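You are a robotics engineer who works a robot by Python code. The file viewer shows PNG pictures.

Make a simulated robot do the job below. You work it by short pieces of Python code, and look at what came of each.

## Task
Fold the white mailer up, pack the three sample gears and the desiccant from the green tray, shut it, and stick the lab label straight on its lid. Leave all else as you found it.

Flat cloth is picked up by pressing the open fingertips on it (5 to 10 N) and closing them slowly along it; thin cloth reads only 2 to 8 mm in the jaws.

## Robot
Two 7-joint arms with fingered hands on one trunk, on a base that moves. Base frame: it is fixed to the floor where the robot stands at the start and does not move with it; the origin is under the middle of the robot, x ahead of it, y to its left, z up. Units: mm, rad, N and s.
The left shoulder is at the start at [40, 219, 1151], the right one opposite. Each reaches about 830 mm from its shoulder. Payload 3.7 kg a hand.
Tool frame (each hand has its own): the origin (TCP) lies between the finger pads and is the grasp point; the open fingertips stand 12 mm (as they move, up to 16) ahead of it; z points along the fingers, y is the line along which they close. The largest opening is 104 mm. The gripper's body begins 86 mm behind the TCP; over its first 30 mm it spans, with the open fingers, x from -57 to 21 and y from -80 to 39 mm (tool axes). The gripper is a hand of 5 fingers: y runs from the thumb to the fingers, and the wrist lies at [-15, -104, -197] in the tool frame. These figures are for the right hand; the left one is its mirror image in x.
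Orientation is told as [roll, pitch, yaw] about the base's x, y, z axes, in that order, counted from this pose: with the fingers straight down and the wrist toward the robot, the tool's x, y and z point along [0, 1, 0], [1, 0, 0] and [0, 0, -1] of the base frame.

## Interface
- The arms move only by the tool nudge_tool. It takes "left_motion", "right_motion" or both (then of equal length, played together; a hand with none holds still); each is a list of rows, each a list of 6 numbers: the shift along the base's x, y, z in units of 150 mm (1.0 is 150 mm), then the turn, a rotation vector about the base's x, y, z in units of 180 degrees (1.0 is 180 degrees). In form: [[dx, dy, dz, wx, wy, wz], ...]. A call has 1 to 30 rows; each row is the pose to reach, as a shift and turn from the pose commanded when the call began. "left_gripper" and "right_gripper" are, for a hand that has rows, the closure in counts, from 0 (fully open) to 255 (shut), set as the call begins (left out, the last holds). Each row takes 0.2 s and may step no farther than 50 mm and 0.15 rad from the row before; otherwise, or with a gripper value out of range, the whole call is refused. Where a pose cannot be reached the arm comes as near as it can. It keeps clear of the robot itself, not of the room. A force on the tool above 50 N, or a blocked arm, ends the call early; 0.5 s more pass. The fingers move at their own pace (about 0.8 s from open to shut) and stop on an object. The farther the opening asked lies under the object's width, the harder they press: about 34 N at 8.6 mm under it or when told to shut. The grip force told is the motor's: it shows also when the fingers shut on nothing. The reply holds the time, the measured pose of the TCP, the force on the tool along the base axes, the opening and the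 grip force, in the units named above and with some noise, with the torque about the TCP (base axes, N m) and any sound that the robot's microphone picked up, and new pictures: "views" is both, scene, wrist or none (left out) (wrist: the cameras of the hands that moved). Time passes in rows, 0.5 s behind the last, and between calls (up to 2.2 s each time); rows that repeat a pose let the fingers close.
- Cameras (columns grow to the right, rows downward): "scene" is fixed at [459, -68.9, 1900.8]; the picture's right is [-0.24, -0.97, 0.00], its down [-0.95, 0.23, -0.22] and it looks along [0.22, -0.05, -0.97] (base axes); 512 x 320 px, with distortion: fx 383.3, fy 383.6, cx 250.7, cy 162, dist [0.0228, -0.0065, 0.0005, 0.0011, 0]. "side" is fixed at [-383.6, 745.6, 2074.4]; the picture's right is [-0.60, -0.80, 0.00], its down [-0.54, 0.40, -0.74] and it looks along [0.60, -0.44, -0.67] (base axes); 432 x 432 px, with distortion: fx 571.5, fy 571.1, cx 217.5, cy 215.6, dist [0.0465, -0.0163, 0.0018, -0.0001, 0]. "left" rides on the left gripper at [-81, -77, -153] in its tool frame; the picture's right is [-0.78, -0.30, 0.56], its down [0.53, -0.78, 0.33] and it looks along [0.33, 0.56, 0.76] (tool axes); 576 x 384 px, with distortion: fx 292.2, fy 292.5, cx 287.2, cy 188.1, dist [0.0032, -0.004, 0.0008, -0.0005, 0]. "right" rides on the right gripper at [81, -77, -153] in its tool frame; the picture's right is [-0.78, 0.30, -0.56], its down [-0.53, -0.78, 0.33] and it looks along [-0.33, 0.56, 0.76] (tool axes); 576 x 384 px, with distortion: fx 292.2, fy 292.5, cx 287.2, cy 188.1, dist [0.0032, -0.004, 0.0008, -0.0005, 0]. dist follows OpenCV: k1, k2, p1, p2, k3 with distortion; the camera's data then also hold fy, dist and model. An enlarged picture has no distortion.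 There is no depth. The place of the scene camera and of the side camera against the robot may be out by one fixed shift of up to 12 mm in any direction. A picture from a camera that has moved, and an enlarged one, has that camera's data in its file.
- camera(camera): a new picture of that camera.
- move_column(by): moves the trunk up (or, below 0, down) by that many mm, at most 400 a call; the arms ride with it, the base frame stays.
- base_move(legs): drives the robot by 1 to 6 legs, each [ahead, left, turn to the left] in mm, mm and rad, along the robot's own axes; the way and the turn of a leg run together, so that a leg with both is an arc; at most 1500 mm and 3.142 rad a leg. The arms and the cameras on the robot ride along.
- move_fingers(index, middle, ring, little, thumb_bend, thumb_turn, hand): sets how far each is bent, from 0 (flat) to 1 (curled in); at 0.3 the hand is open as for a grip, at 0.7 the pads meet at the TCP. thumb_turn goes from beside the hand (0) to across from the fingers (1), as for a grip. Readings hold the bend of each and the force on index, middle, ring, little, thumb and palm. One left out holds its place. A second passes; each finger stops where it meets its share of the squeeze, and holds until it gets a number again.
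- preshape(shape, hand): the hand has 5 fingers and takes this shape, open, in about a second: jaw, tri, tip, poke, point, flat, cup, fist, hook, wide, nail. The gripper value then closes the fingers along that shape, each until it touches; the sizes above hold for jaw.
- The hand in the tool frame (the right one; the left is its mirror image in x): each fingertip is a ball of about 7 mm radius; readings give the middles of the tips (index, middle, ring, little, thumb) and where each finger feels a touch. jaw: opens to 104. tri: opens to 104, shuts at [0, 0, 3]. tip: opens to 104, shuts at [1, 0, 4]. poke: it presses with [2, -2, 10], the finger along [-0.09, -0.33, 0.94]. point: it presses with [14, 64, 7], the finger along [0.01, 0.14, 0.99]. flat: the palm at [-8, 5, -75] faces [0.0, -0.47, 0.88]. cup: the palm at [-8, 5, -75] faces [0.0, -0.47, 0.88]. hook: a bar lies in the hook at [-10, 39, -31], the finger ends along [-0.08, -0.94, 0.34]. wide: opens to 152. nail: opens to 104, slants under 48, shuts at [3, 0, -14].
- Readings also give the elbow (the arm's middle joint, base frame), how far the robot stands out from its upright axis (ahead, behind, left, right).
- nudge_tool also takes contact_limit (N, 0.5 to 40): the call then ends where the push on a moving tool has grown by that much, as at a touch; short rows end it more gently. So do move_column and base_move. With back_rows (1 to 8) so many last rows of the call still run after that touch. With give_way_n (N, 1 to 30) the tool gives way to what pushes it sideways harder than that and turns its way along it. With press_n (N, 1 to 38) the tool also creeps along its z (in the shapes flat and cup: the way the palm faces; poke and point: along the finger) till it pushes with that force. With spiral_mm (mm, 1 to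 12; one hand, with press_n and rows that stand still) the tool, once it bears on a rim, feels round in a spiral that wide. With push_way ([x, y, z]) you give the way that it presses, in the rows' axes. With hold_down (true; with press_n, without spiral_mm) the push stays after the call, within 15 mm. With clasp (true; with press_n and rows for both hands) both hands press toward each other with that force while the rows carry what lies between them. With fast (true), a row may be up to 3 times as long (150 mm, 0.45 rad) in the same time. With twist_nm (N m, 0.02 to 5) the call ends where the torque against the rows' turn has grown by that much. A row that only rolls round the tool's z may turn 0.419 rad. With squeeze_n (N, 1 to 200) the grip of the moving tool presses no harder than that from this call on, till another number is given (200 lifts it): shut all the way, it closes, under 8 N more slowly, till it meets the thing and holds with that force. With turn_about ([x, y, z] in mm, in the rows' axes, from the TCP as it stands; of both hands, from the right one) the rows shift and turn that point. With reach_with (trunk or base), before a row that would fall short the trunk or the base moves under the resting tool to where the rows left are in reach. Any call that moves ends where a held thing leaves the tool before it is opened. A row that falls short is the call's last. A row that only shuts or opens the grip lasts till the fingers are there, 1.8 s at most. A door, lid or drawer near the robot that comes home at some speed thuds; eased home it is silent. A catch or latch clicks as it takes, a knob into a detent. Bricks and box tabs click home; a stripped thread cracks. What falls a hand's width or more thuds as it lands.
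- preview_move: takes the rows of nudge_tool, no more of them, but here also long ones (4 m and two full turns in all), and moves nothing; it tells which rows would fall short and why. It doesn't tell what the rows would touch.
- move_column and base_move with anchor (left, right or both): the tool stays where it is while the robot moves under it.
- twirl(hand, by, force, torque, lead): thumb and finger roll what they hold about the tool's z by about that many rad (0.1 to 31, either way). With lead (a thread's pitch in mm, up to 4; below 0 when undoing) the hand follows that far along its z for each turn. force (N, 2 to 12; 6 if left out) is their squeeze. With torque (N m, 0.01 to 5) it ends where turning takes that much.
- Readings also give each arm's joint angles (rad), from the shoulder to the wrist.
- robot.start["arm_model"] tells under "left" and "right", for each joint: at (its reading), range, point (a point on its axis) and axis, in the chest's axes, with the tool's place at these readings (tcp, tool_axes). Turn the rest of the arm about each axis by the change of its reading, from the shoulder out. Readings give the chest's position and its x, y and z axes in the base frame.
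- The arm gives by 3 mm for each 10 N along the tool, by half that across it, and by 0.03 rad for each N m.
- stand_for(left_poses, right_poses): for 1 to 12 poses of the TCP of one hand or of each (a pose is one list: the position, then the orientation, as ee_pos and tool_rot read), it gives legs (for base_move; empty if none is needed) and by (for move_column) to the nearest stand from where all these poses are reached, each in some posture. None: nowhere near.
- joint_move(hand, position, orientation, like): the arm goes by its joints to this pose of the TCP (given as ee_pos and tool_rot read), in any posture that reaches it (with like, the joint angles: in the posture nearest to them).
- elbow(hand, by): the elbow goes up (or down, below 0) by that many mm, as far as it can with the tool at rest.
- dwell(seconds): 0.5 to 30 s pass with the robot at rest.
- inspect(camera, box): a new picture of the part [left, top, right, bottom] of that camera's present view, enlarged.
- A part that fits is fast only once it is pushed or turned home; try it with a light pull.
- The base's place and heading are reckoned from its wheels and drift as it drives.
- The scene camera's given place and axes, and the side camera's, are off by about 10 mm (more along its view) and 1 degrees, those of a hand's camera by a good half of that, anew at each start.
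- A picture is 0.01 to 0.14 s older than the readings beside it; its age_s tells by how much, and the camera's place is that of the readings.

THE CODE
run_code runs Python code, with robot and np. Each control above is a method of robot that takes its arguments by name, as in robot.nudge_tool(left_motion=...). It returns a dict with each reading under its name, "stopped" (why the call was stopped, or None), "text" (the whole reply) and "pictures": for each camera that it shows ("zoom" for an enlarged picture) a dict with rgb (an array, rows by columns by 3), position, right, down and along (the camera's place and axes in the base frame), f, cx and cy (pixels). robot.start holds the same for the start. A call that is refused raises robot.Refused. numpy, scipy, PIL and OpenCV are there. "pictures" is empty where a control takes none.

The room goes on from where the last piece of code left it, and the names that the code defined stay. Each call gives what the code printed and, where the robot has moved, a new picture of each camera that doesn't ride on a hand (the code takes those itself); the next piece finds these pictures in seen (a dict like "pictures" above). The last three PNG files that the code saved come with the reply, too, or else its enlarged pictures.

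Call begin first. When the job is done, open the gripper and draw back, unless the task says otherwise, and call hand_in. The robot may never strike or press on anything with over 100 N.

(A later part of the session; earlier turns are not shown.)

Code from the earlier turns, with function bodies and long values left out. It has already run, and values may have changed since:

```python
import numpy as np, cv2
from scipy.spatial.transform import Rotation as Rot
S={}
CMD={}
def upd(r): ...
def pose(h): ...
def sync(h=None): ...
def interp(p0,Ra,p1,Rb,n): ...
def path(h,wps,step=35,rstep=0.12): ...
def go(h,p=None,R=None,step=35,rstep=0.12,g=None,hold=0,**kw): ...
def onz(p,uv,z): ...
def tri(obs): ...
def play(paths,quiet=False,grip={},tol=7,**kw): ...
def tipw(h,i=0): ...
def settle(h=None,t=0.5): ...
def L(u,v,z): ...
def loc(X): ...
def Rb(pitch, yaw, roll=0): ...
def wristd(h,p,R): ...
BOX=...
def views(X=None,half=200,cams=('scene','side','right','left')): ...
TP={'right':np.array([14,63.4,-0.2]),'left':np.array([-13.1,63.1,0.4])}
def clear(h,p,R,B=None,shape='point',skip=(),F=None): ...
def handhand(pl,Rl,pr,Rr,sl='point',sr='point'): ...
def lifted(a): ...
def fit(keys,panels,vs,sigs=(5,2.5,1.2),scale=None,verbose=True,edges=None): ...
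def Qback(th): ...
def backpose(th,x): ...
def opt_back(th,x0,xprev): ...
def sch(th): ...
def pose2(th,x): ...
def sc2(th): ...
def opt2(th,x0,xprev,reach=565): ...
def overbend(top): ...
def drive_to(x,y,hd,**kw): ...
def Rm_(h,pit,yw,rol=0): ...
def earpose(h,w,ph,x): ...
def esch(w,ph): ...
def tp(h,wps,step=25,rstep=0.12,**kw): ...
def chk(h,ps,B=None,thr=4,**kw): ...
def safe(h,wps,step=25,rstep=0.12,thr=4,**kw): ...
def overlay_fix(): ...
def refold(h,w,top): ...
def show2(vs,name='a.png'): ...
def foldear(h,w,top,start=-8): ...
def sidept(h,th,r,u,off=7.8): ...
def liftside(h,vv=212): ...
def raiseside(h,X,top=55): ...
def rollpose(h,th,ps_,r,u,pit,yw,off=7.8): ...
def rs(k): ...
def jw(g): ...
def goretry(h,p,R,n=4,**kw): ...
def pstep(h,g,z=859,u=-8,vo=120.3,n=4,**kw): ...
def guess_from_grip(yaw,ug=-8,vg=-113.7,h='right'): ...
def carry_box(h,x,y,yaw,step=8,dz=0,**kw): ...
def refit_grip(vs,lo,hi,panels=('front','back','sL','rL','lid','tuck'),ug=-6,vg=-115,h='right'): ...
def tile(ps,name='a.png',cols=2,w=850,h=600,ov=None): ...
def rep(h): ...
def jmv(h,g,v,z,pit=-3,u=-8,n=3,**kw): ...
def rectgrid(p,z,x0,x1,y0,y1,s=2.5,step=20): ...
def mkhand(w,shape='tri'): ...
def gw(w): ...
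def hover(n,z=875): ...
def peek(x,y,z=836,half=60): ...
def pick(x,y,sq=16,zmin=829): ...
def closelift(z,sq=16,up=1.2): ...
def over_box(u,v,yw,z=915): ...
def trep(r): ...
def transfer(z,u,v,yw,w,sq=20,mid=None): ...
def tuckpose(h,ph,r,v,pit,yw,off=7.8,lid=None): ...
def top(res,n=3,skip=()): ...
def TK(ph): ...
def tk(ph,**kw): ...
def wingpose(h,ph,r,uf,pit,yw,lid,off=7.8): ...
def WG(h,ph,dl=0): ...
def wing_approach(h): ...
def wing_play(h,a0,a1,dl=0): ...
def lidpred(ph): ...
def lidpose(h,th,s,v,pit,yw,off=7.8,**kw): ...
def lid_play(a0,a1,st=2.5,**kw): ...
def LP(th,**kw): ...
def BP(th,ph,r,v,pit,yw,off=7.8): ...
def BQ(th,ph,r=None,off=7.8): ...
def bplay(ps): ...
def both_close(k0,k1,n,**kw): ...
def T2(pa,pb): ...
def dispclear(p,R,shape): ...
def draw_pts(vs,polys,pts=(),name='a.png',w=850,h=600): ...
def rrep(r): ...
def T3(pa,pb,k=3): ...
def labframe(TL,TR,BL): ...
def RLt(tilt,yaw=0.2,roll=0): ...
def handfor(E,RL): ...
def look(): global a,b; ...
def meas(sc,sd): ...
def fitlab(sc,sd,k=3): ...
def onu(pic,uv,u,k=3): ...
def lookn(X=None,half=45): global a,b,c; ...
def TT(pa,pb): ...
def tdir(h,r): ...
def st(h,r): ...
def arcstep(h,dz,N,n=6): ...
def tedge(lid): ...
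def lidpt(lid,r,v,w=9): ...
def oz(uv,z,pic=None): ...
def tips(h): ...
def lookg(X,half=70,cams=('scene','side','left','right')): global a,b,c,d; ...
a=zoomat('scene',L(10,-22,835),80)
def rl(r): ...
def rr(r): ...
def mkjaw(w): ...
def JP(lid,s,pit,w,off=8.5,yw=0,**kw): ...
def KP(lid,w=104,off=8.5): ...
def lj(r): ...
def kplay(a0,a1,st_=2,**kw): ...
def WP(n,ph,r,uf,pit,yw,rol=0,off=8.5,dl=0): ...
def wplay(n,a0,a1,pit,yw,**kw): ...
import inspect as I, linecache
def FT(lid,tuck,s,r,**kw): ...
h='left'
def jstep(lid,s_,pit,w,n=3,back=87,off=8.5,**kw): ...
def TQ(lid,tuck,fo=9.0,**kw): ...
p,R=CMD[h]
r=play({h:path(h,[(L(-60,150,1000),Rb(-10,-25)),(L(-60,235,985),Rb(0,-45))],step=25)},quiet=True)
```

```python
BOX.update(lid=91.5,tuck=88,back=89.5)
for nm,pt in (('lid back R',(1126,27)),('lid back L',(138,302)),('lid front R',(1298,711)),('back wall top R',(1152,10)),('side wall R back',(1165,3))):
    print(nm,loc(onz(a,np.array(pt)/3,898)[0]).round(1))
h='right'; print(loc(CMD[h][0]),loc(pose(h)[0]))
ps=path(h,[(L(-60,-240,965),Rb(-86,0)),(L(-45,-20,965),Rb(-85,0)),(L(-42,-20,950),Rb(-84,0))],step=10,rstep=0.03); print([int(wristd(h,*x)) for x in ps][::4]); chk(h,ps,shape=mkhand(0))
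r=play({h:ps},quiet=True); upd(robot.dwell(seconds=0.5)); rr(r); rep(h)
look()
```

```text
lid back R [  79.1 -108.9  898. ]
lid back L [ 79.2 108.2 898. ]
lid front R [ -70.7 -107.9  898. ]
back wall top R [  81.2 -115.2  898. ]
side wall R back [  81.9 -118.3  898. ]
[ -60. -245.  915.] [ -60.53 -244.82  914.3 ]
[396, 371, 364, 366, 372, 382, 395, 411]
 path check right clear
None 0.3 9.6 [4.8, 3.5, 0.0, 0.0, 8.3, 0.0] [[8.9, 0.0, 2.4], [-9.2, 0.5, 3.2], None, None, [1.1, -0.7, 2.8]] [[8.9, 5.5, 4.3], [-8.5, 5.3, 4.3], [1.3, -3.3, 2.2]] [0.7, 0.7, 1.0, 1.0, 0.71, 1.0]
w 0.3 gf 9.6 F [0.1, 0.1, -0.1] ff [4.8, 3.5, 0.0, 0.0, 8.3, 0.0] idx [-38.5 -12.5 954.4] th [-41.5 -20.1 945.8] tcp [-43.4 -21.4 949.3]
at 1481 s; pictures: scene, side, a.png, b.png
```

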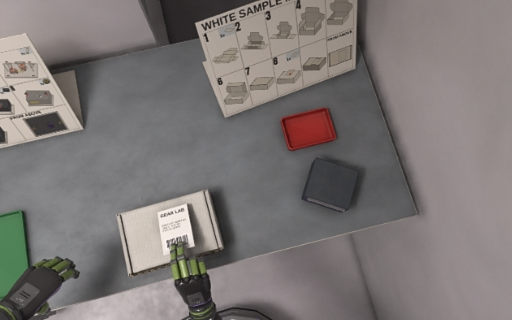

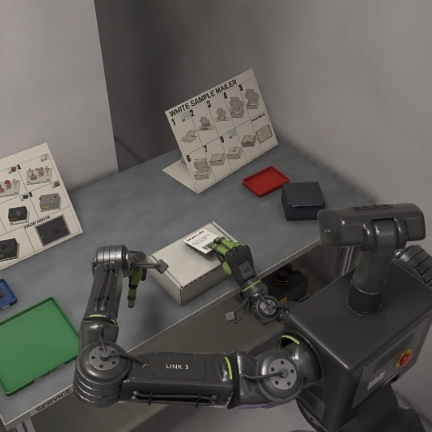

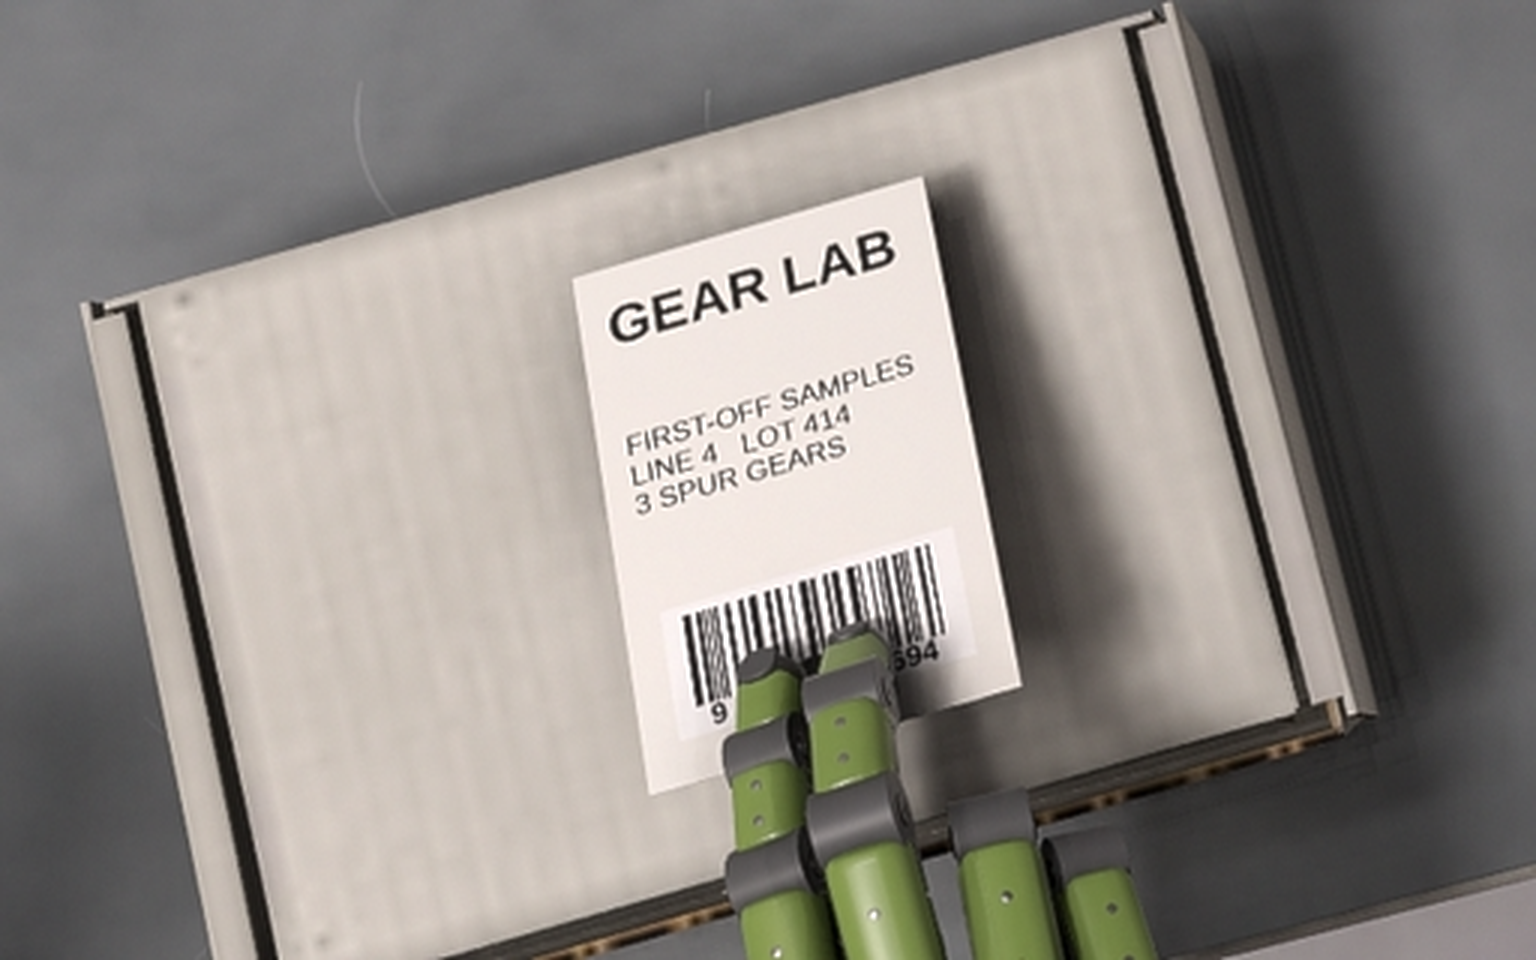

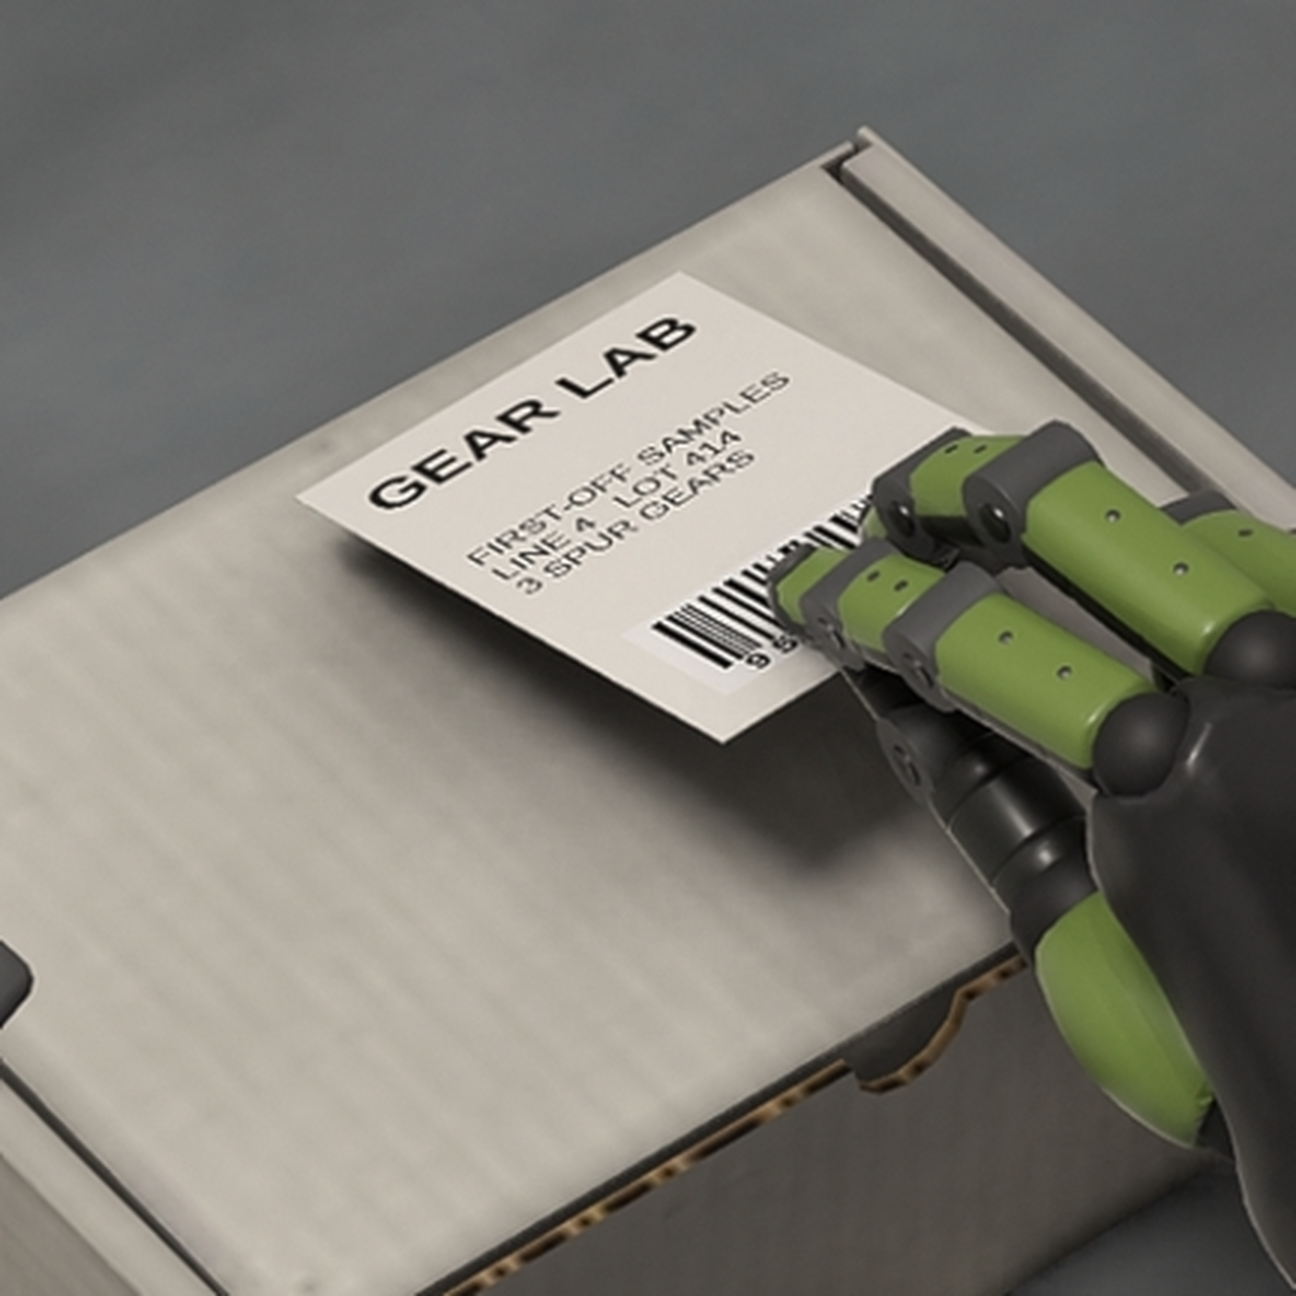

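```python
E0,RL0=fitlab({'TL':(572,279),'TR':(922,177),'BL':(649,795),'BR':(1021,685)},{'TL':(295,499),'TR':(680,271),'BL':(724,743)})
P0,RH0=CMD['right']; print(loc(pose('right')[0]),loc(P0))
for t in (14,16,18,20):
    p,R=handfor(L(58.5,-20,898.5),RLt(t,0,0)); 
    y,pt,ro=Rot.from_matrix(R@Rb(0,0).T).as_euler('ZYX',degrees=True)
    print(t,loc(p).round(1),np.degrees(np.arcsin(-R[2,2])).round(1),top(clear('right',p-[0,0,2],R,shape=mkhand(0)),4))
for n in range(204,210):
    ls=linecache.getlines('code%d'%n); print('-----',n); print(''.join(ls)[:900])
```

```text
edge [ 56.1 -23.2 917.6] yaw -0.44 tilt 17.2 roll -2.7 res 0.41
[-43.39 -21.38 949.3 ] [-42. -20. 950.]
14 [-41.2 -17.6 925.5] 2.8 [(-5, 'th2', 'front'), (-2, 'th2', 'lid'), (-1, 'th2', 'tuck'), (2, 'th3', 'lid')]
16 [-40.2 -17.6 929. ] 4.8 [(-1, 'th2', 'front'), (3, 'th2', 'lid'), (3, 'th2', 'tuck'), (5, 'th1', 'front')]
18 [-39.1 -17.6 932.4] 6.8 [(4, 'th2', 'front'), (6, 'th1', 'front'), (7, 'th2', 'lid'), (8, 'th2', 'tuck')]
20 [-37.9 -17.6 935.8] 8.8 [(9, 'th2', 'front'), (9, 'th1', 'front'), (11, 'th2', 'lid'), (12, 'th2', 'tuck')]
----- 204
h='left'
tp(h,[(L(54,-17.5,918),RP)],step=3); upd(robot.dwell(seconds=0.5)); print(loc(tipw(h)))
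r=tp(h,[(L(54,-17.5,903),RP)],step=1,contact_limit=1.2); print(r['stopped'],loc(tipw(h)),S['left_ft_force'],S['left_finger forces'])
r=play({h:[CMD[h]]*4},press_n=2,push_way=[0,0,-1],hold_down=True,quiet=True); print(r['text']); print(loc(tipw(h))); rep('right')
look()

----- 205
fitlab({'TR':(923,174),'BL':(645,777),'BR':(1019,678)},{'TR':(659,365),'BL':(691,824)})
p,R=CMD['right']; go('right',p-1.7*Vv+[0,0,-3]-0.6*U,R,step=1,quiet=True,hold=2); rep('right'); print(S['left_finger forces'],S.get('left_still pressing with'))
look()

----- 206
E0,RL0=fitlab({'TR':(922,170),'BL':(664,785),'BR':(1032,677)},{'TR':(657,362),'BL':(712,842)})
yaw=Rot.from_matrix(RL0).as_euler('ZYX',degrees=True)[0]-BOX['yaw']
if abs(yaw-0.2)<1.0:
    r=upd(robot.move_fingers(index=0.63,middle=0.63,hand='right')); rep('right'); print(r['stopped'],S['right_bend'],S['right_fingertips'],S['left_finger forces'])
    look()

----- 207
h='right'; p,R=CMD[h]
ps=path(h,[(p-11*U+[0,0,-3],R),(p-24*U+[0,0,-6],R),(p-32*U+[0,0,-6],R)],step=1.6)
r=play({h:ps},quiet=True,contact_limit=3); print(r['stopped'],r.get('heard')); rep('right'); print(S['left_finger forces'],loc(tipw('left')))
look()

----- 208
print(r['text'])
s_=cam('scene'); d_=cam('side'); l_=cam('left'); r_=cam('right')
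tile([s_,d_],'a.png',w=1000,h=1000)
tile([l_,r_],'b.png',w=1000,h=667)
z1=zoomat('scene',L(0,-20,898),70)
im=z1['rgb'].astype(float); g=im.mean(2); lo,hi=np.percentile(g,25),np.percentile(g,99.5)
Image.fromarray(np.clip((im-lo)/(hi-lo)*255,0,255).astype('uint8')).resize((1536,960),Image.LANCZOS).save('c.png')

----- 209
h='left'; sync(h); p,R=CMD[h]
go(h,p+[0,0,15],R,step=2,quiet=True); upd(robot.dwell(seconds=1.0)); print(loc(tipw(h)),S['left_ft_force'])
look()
at 1481 s; pictures: none, as the robot has not moved
```

```python
h='right'
p,R=handfor(L(58.5,-20,903.5),RLt(19,0.1,0))
r=go(h,p,R,step=2.5,rstep=0.012,quiet=True); upd(robot.dwell(seconds=0.5)); rep(h)
h='left'; upd(robot.preshape(shape='point',hand=h)); settle(h); RP=Rm_(h,-5,-75)
X=L(55,-18,908); print(top(clear(h,X-RP@TP[h],RP),3))
for pit in (-80,-60,-45,-30):
    Rr=Rb(pit,0); pr=L(-42,-18,903)-Rr@np.array([1,-4,2.2]); print(pit,handhand(X-RP@TP[h],RP,pr,Rr,sr=mkhand(90)),int(wristd('right',pr,Rr)))
safe(h,[(L(0,150,985),RP),(L(45,70,965),RP)],thr=5)
print(loc(tipw(h))); look()
```

```text
w 0.3 gf 9.7 F [-0.5, 0.2, 0.1] ff [4.6, 3.5, 0.0, 0.0, 8.2, 0.0] idx [-34.2  -8.2 942.8] th [-37.7 -15.4 934.1] tcp [-39.4 -16.9 937.6]
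[(3, 'idx3', 'lid'), (15, 'idx2', 'lid'), (19, 'idx3', 'back')]
-80 (65, 'idx1', 'idx3') 434
-60 (48, 'th3', 'idx3') 381
-45 (36, 'th3', 'idx3') 360
-30 (28, 'th3', 'idx3') 361
 path check left clear
[ 43.9   65.14 965.24]
at 1489 s; pictures: scene, side, a.png, b.png
```

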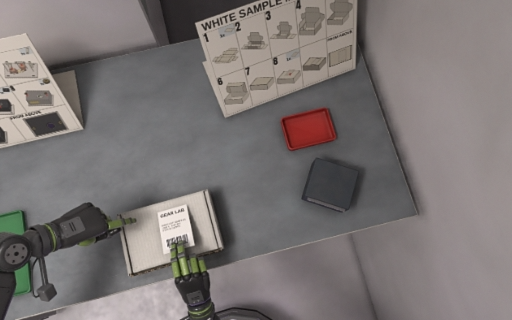

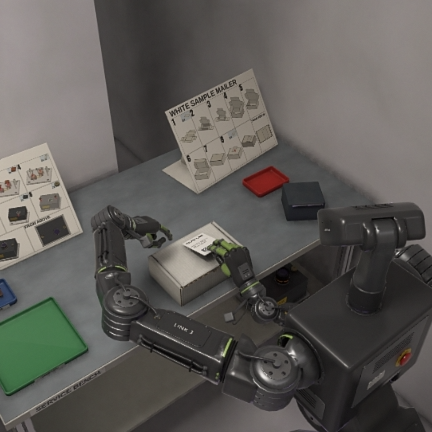

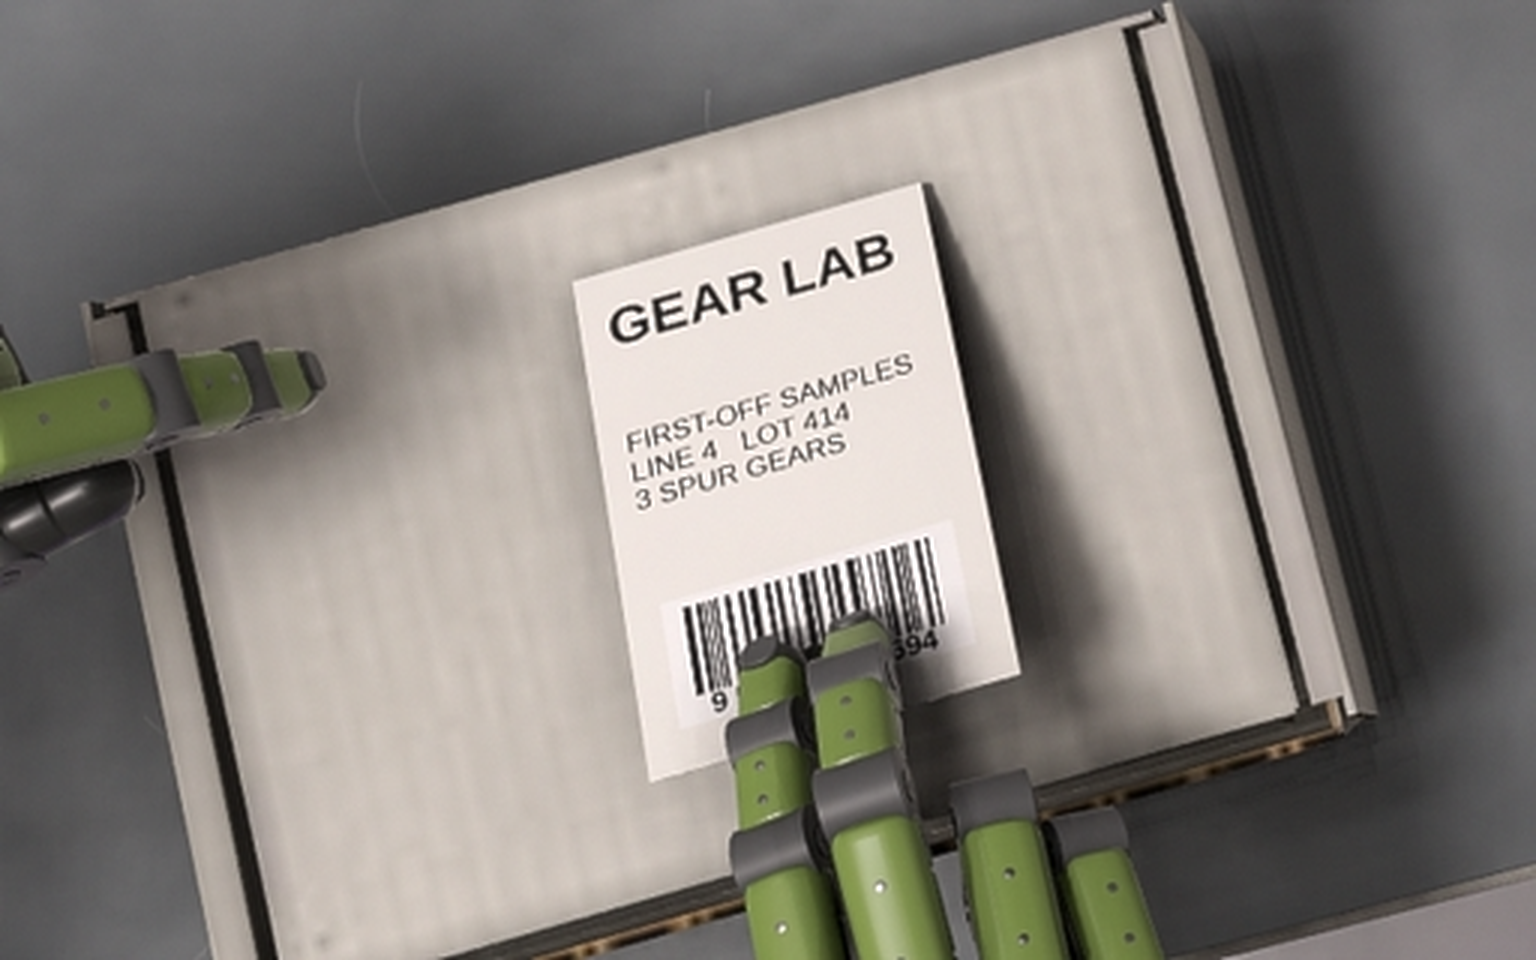

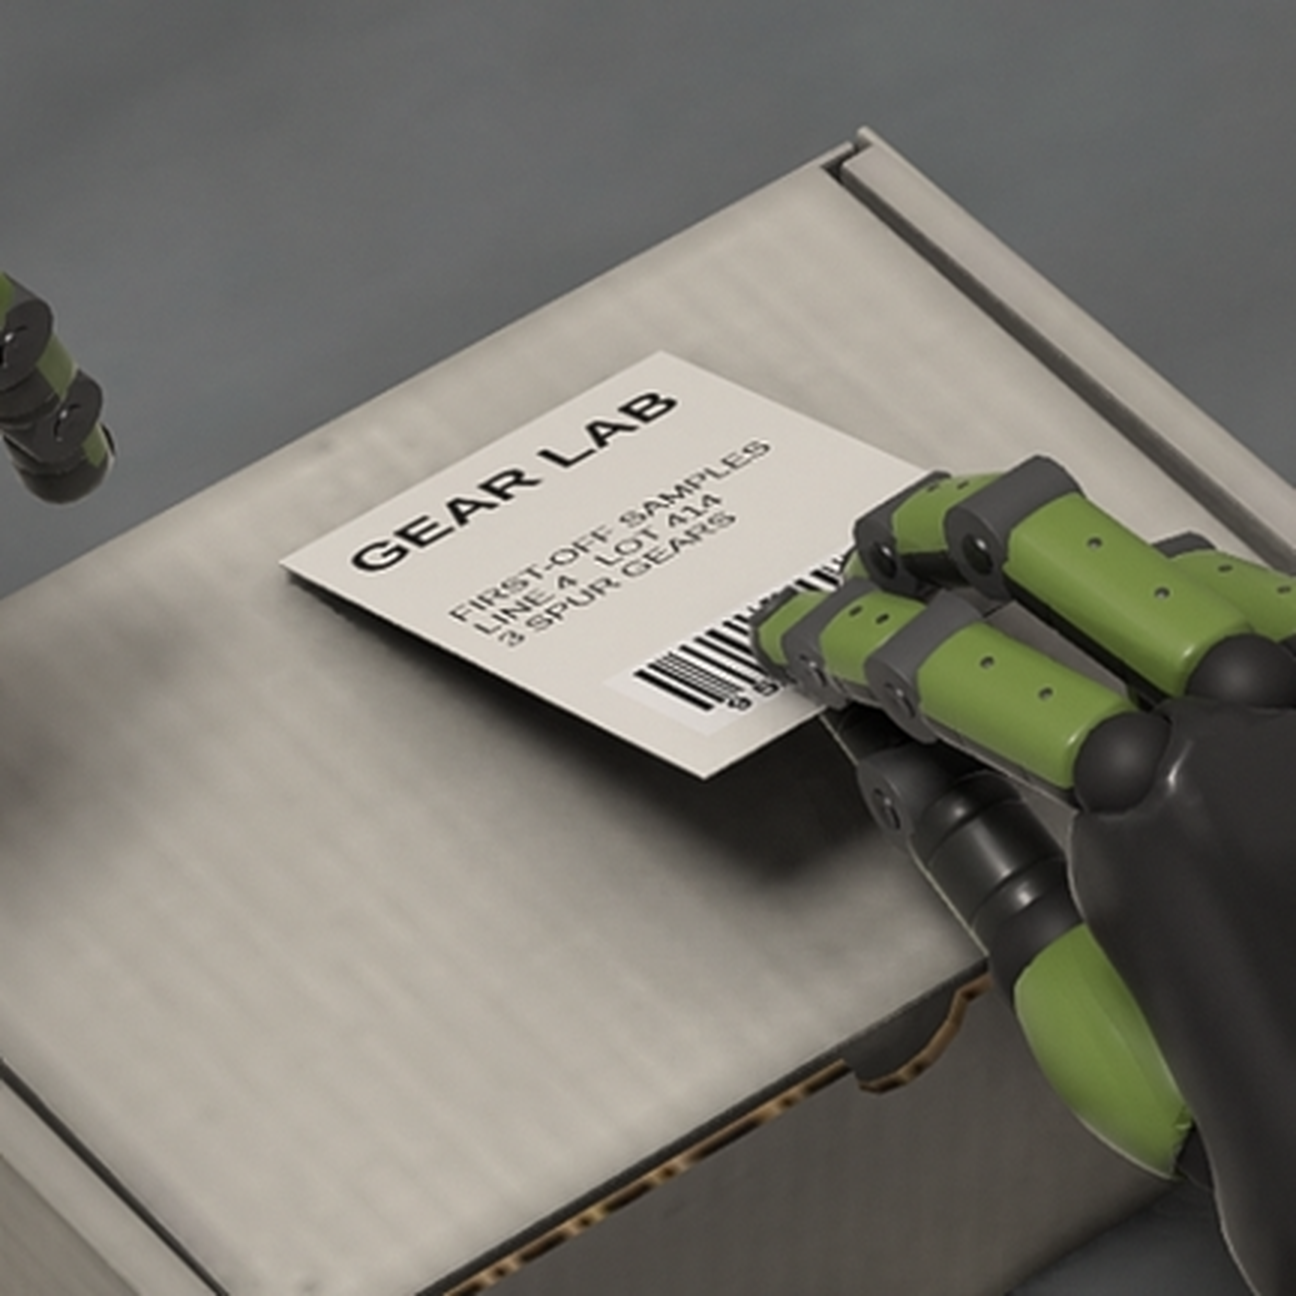

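```python
E0,RL0=fitlab({'TL':(573,282),'TR':(921,182),'BL':(650,782),'BR':(1021,673)},{'TL':(277,566),'TR':(660,350),'BL':(705,778)})
h='right'; P0,RH0=CMD[h]
p,R=handfor(L(58.5,-20.5,897.5),RLt(19,0.1,0)); print(loc(p)-loc(P0))
r=go(h,p,R,step=1,rstep=0.008,quiet=True,hold=2); rep(h)
look()
```

```text
edge [ 57.7 -20.4 902.2] yaw 0.44 tilt 19.6 roll -0.2 res 0.41
[ 0.39  0.48 -5.73]
w 0.3 gf 9.4 F [-0.1, 0.6, 0.6] ff [4.7, 3.5, 0.0, 0.0, 8.2, 0.1] idx [-34.9  -8.9 938.7] th [-38.2 -16.  929.9] tcp [-40.  -17.4 933.4]
at 1490 s; pictures: scene, side, a.png, b.png
```

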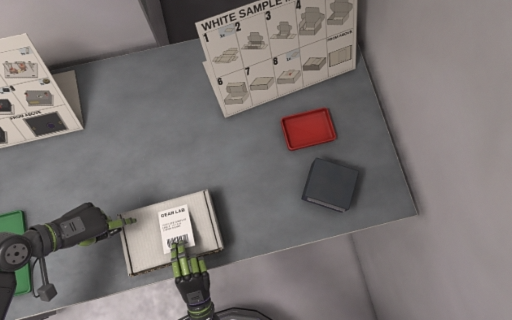

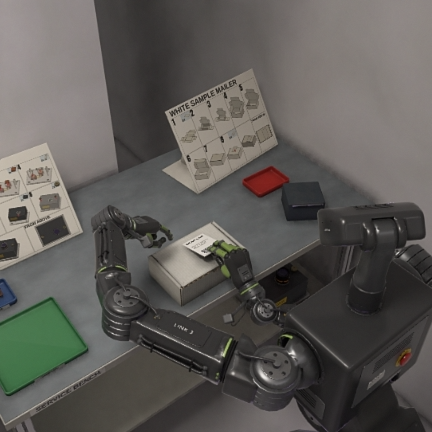

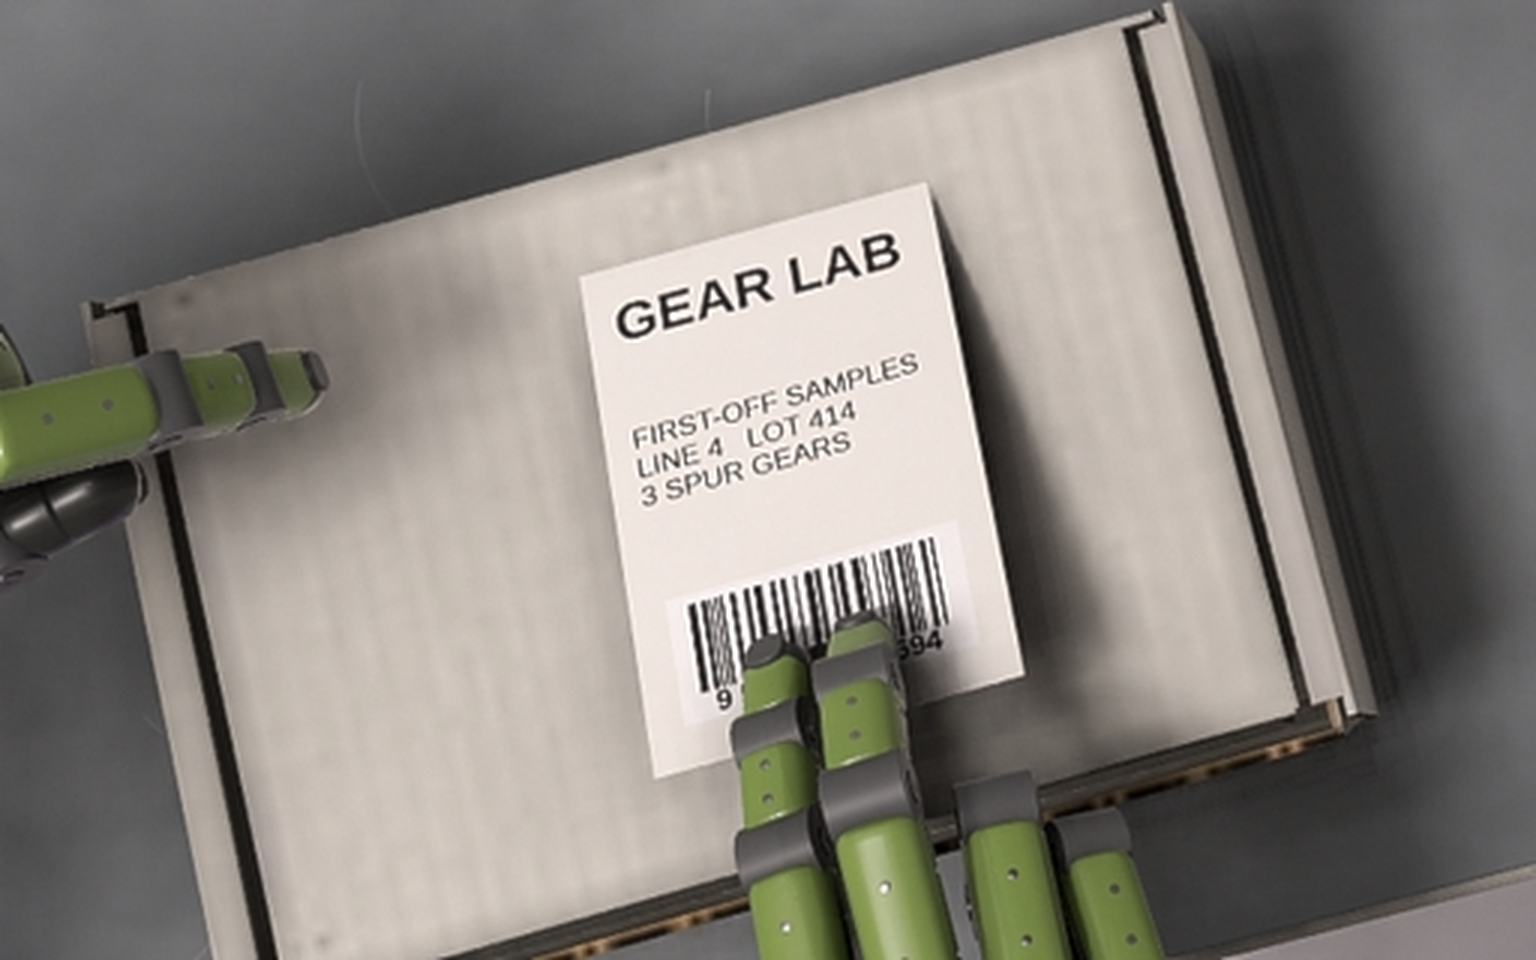

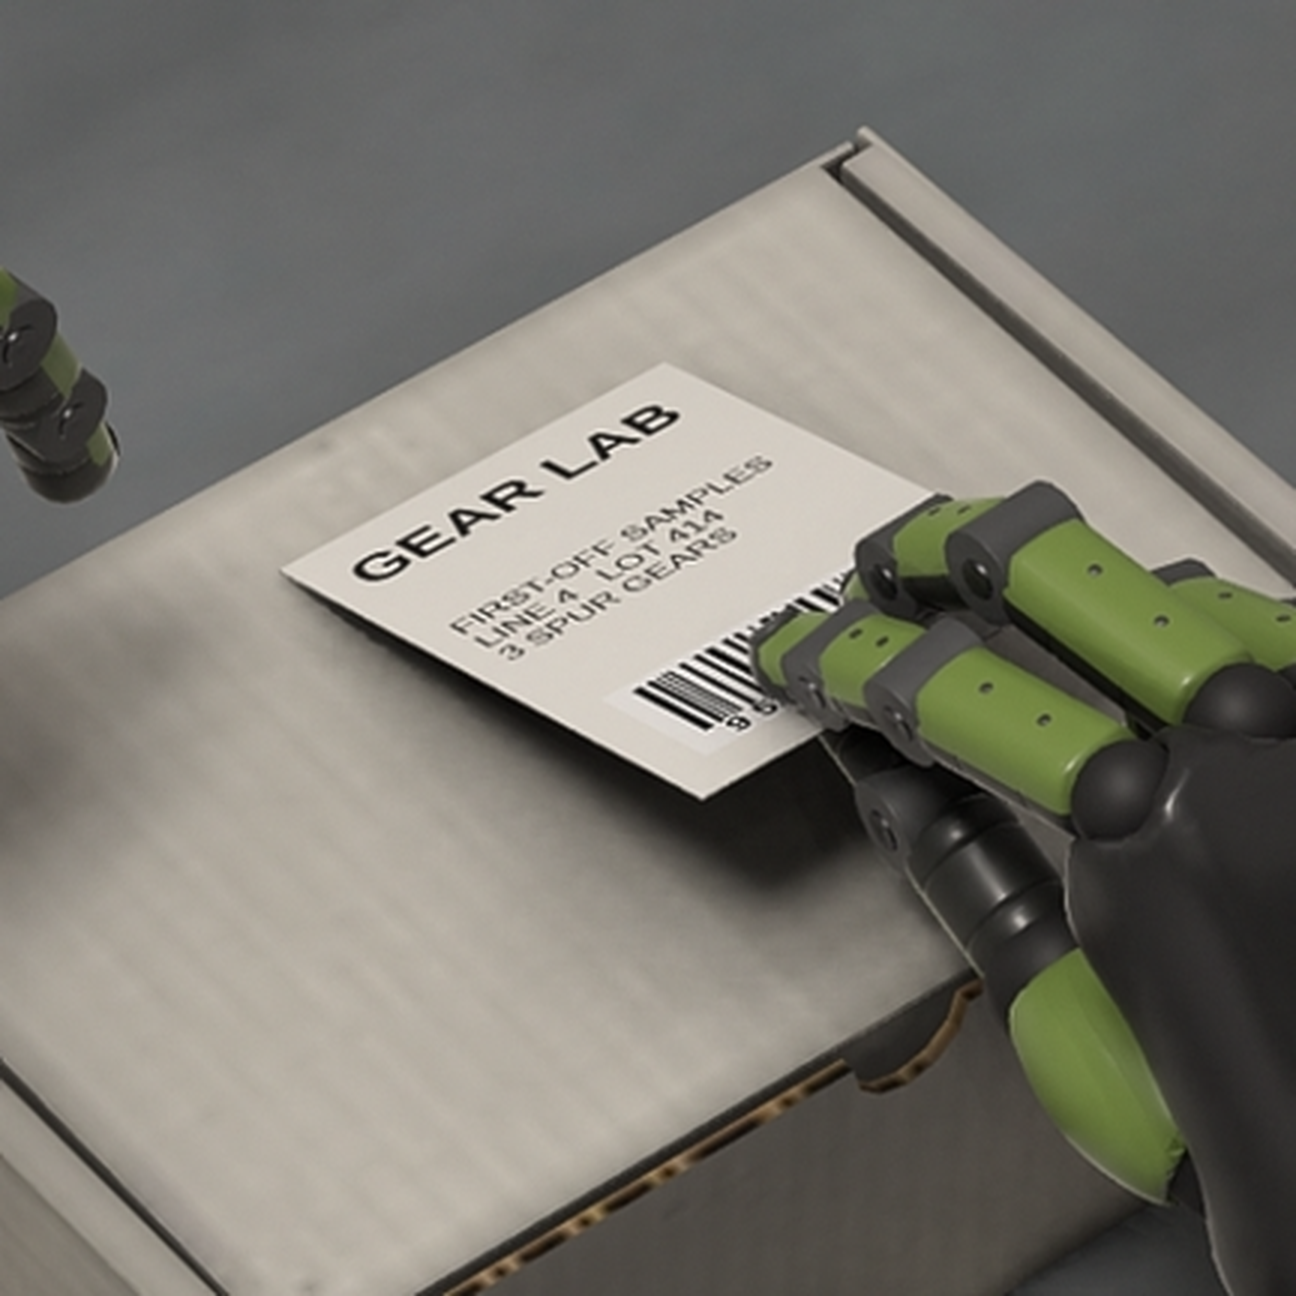

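```python
E0,RL0=fitlab({'TL':(580,277),'TR':(927,182),'BL':(654,779),'BR':(1025,675)},{'TL':(279,573),'TR':(665,361),'BL':(701,800)})
h='left'; sync(h)
tp(h,[(L(56,-18.5,945),RP)],step=12); tp(h,[(L(56,-18.5,918),RP)],step=4); upd(robot.dwell(seconds=0.5)); print(loc(tipw(h)))
X=tipw(h); cmdtip=CMD[h][0]+CMD[h][1]@TP[h]; err=loc(X)-loc(cmdtip); print('err',err.round(1))
look()
```

```text
edge [ 58.5 -21.5 898.9] yaw -0.23 tilt 18.7 roll -0.1 res 0.54
[ 56.15 -18.93 917.14]
err [ 0.2 -0.4 -0.9]
at 1495 s; pictures: scene, side, a.png, b.png
```

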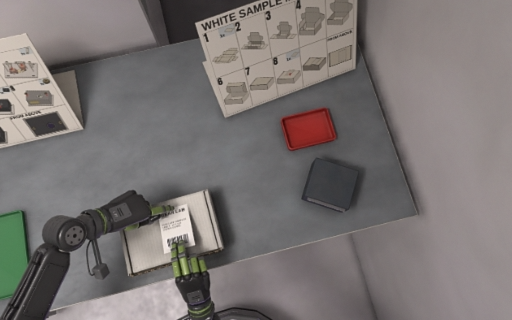

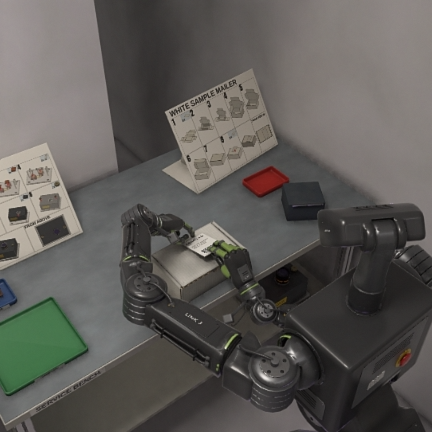

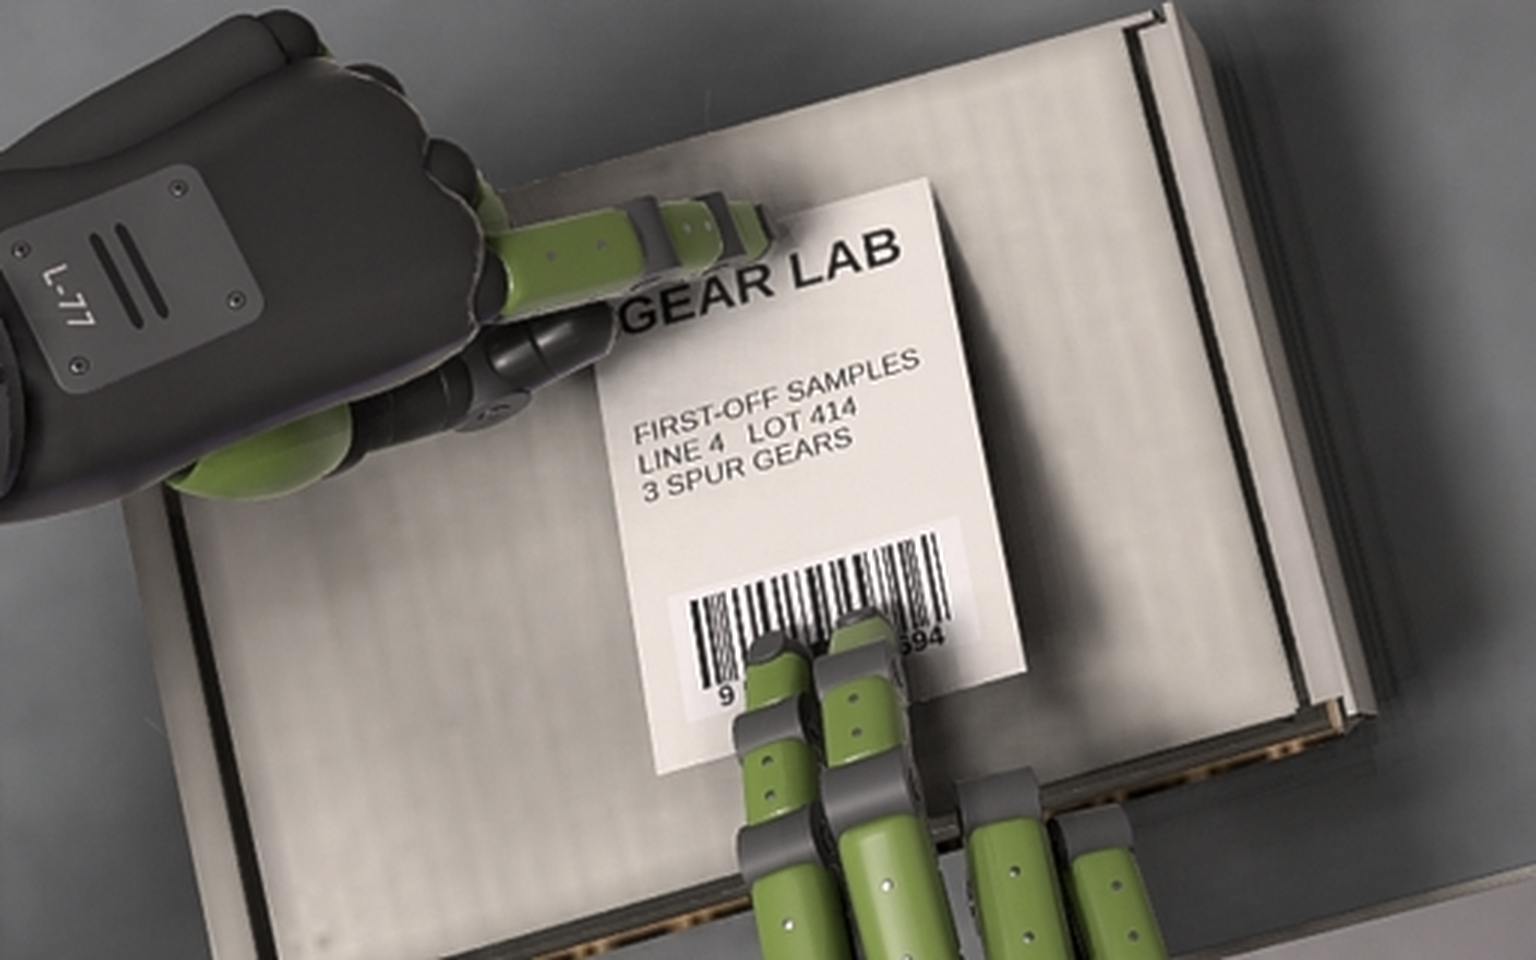

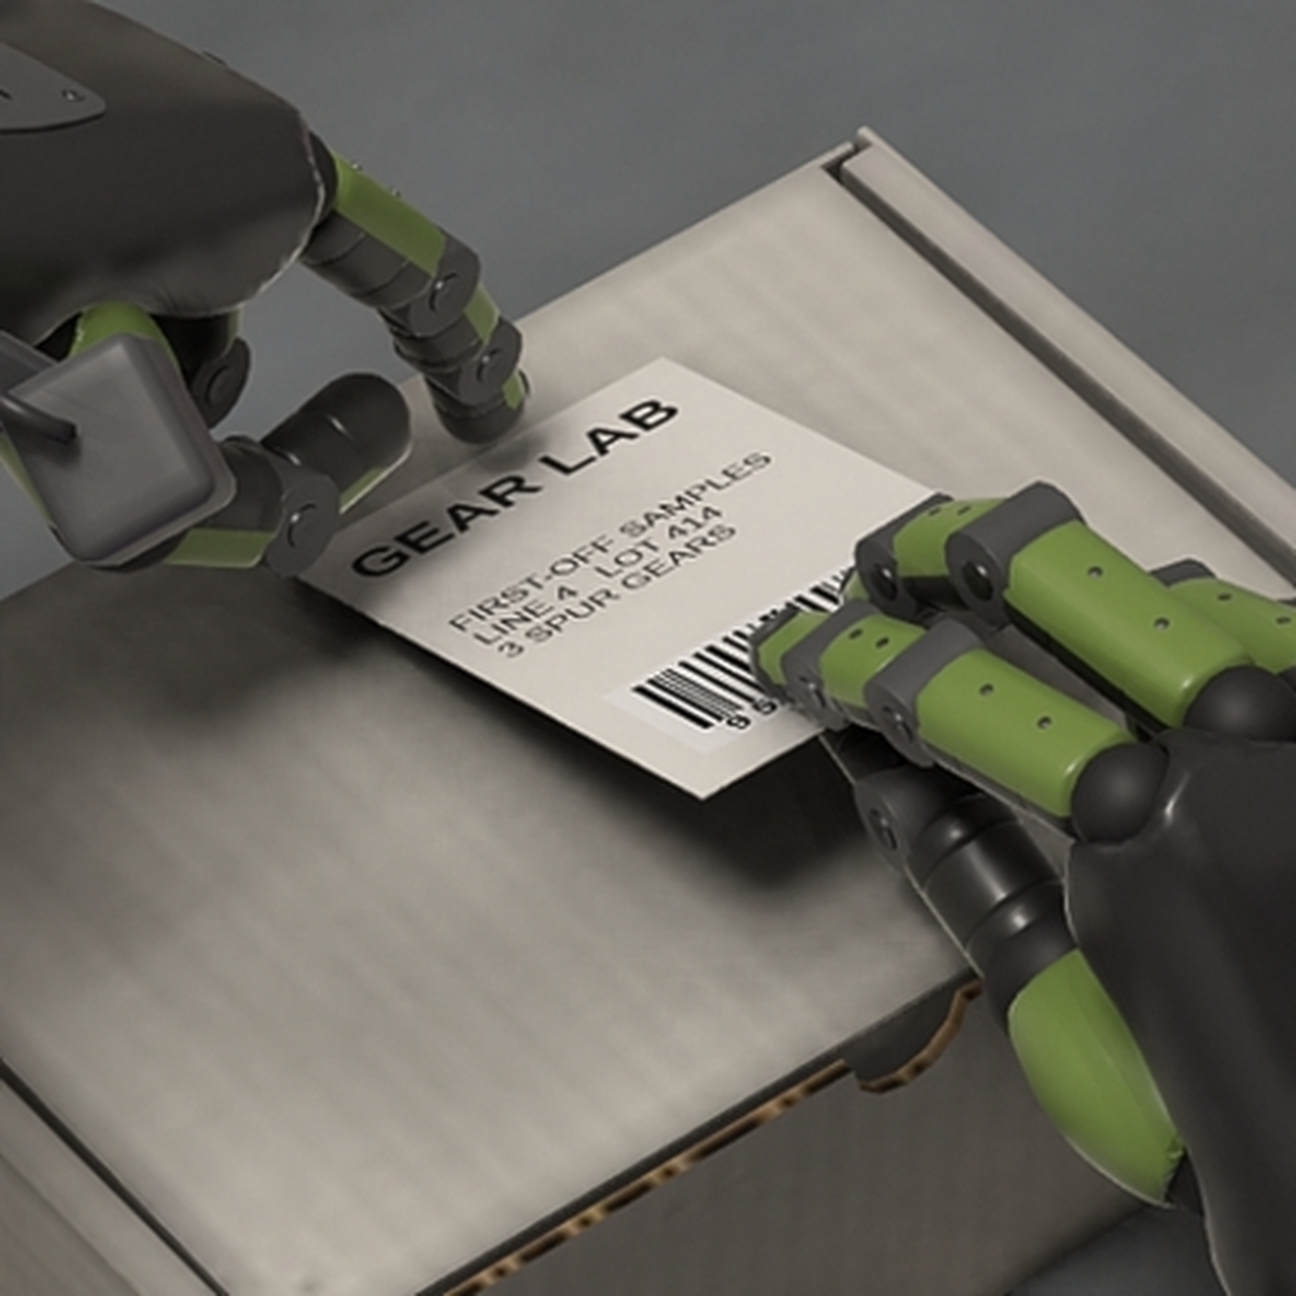

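```python
h='left'
r=tp(h,[(L(54.5,-18.8,913),RP),(L(54.5,-18.8,904),RP)],step=0.7,contact_limit=1.0); print(r['stopped'],loc(tipw(h)),S['left_ft_force'],S['left_finger forces'])
r=play({h:[CMD[h]]*4},press_n=1,push_way=[0,0,-1],hold_down=True,quiet=True); print(loc(tipw(h)),S['left_finger forces'],r.get('left_touch'),S.get('left_still pressing with')); rep('right')
look()
```

```text
stopped in row 17 (left hand): the force on the tool changed by as much as was asked; the commanded pose now lies on the row's line, as far along as the tool got [ 56.54 -18.68 908.55] [-0.8, 0.6, 1.0] [0.8, 0.0, 0.0, 0.0, 0.0, 0.1]
[ 56.88 -19.08 907.21] [1.2, 0.0, 0.0, 0.0, 0.1, 0.1] [[-15.4, 62.5, 5.5], None, None, None, None] 1
w 0.3 gf 10.0 F [-1.4, 1.1, 0.1] ff [3.9, 4.5, 0.0, 0.1, 8.6, 0.0] idx [-33.7 -10.5 937.5] th [-37.8 -18.2 929.5] tcp [-39.5 -19.4 932.5]
at 1500 s; pictures: scene, side, a.png, b.png
```

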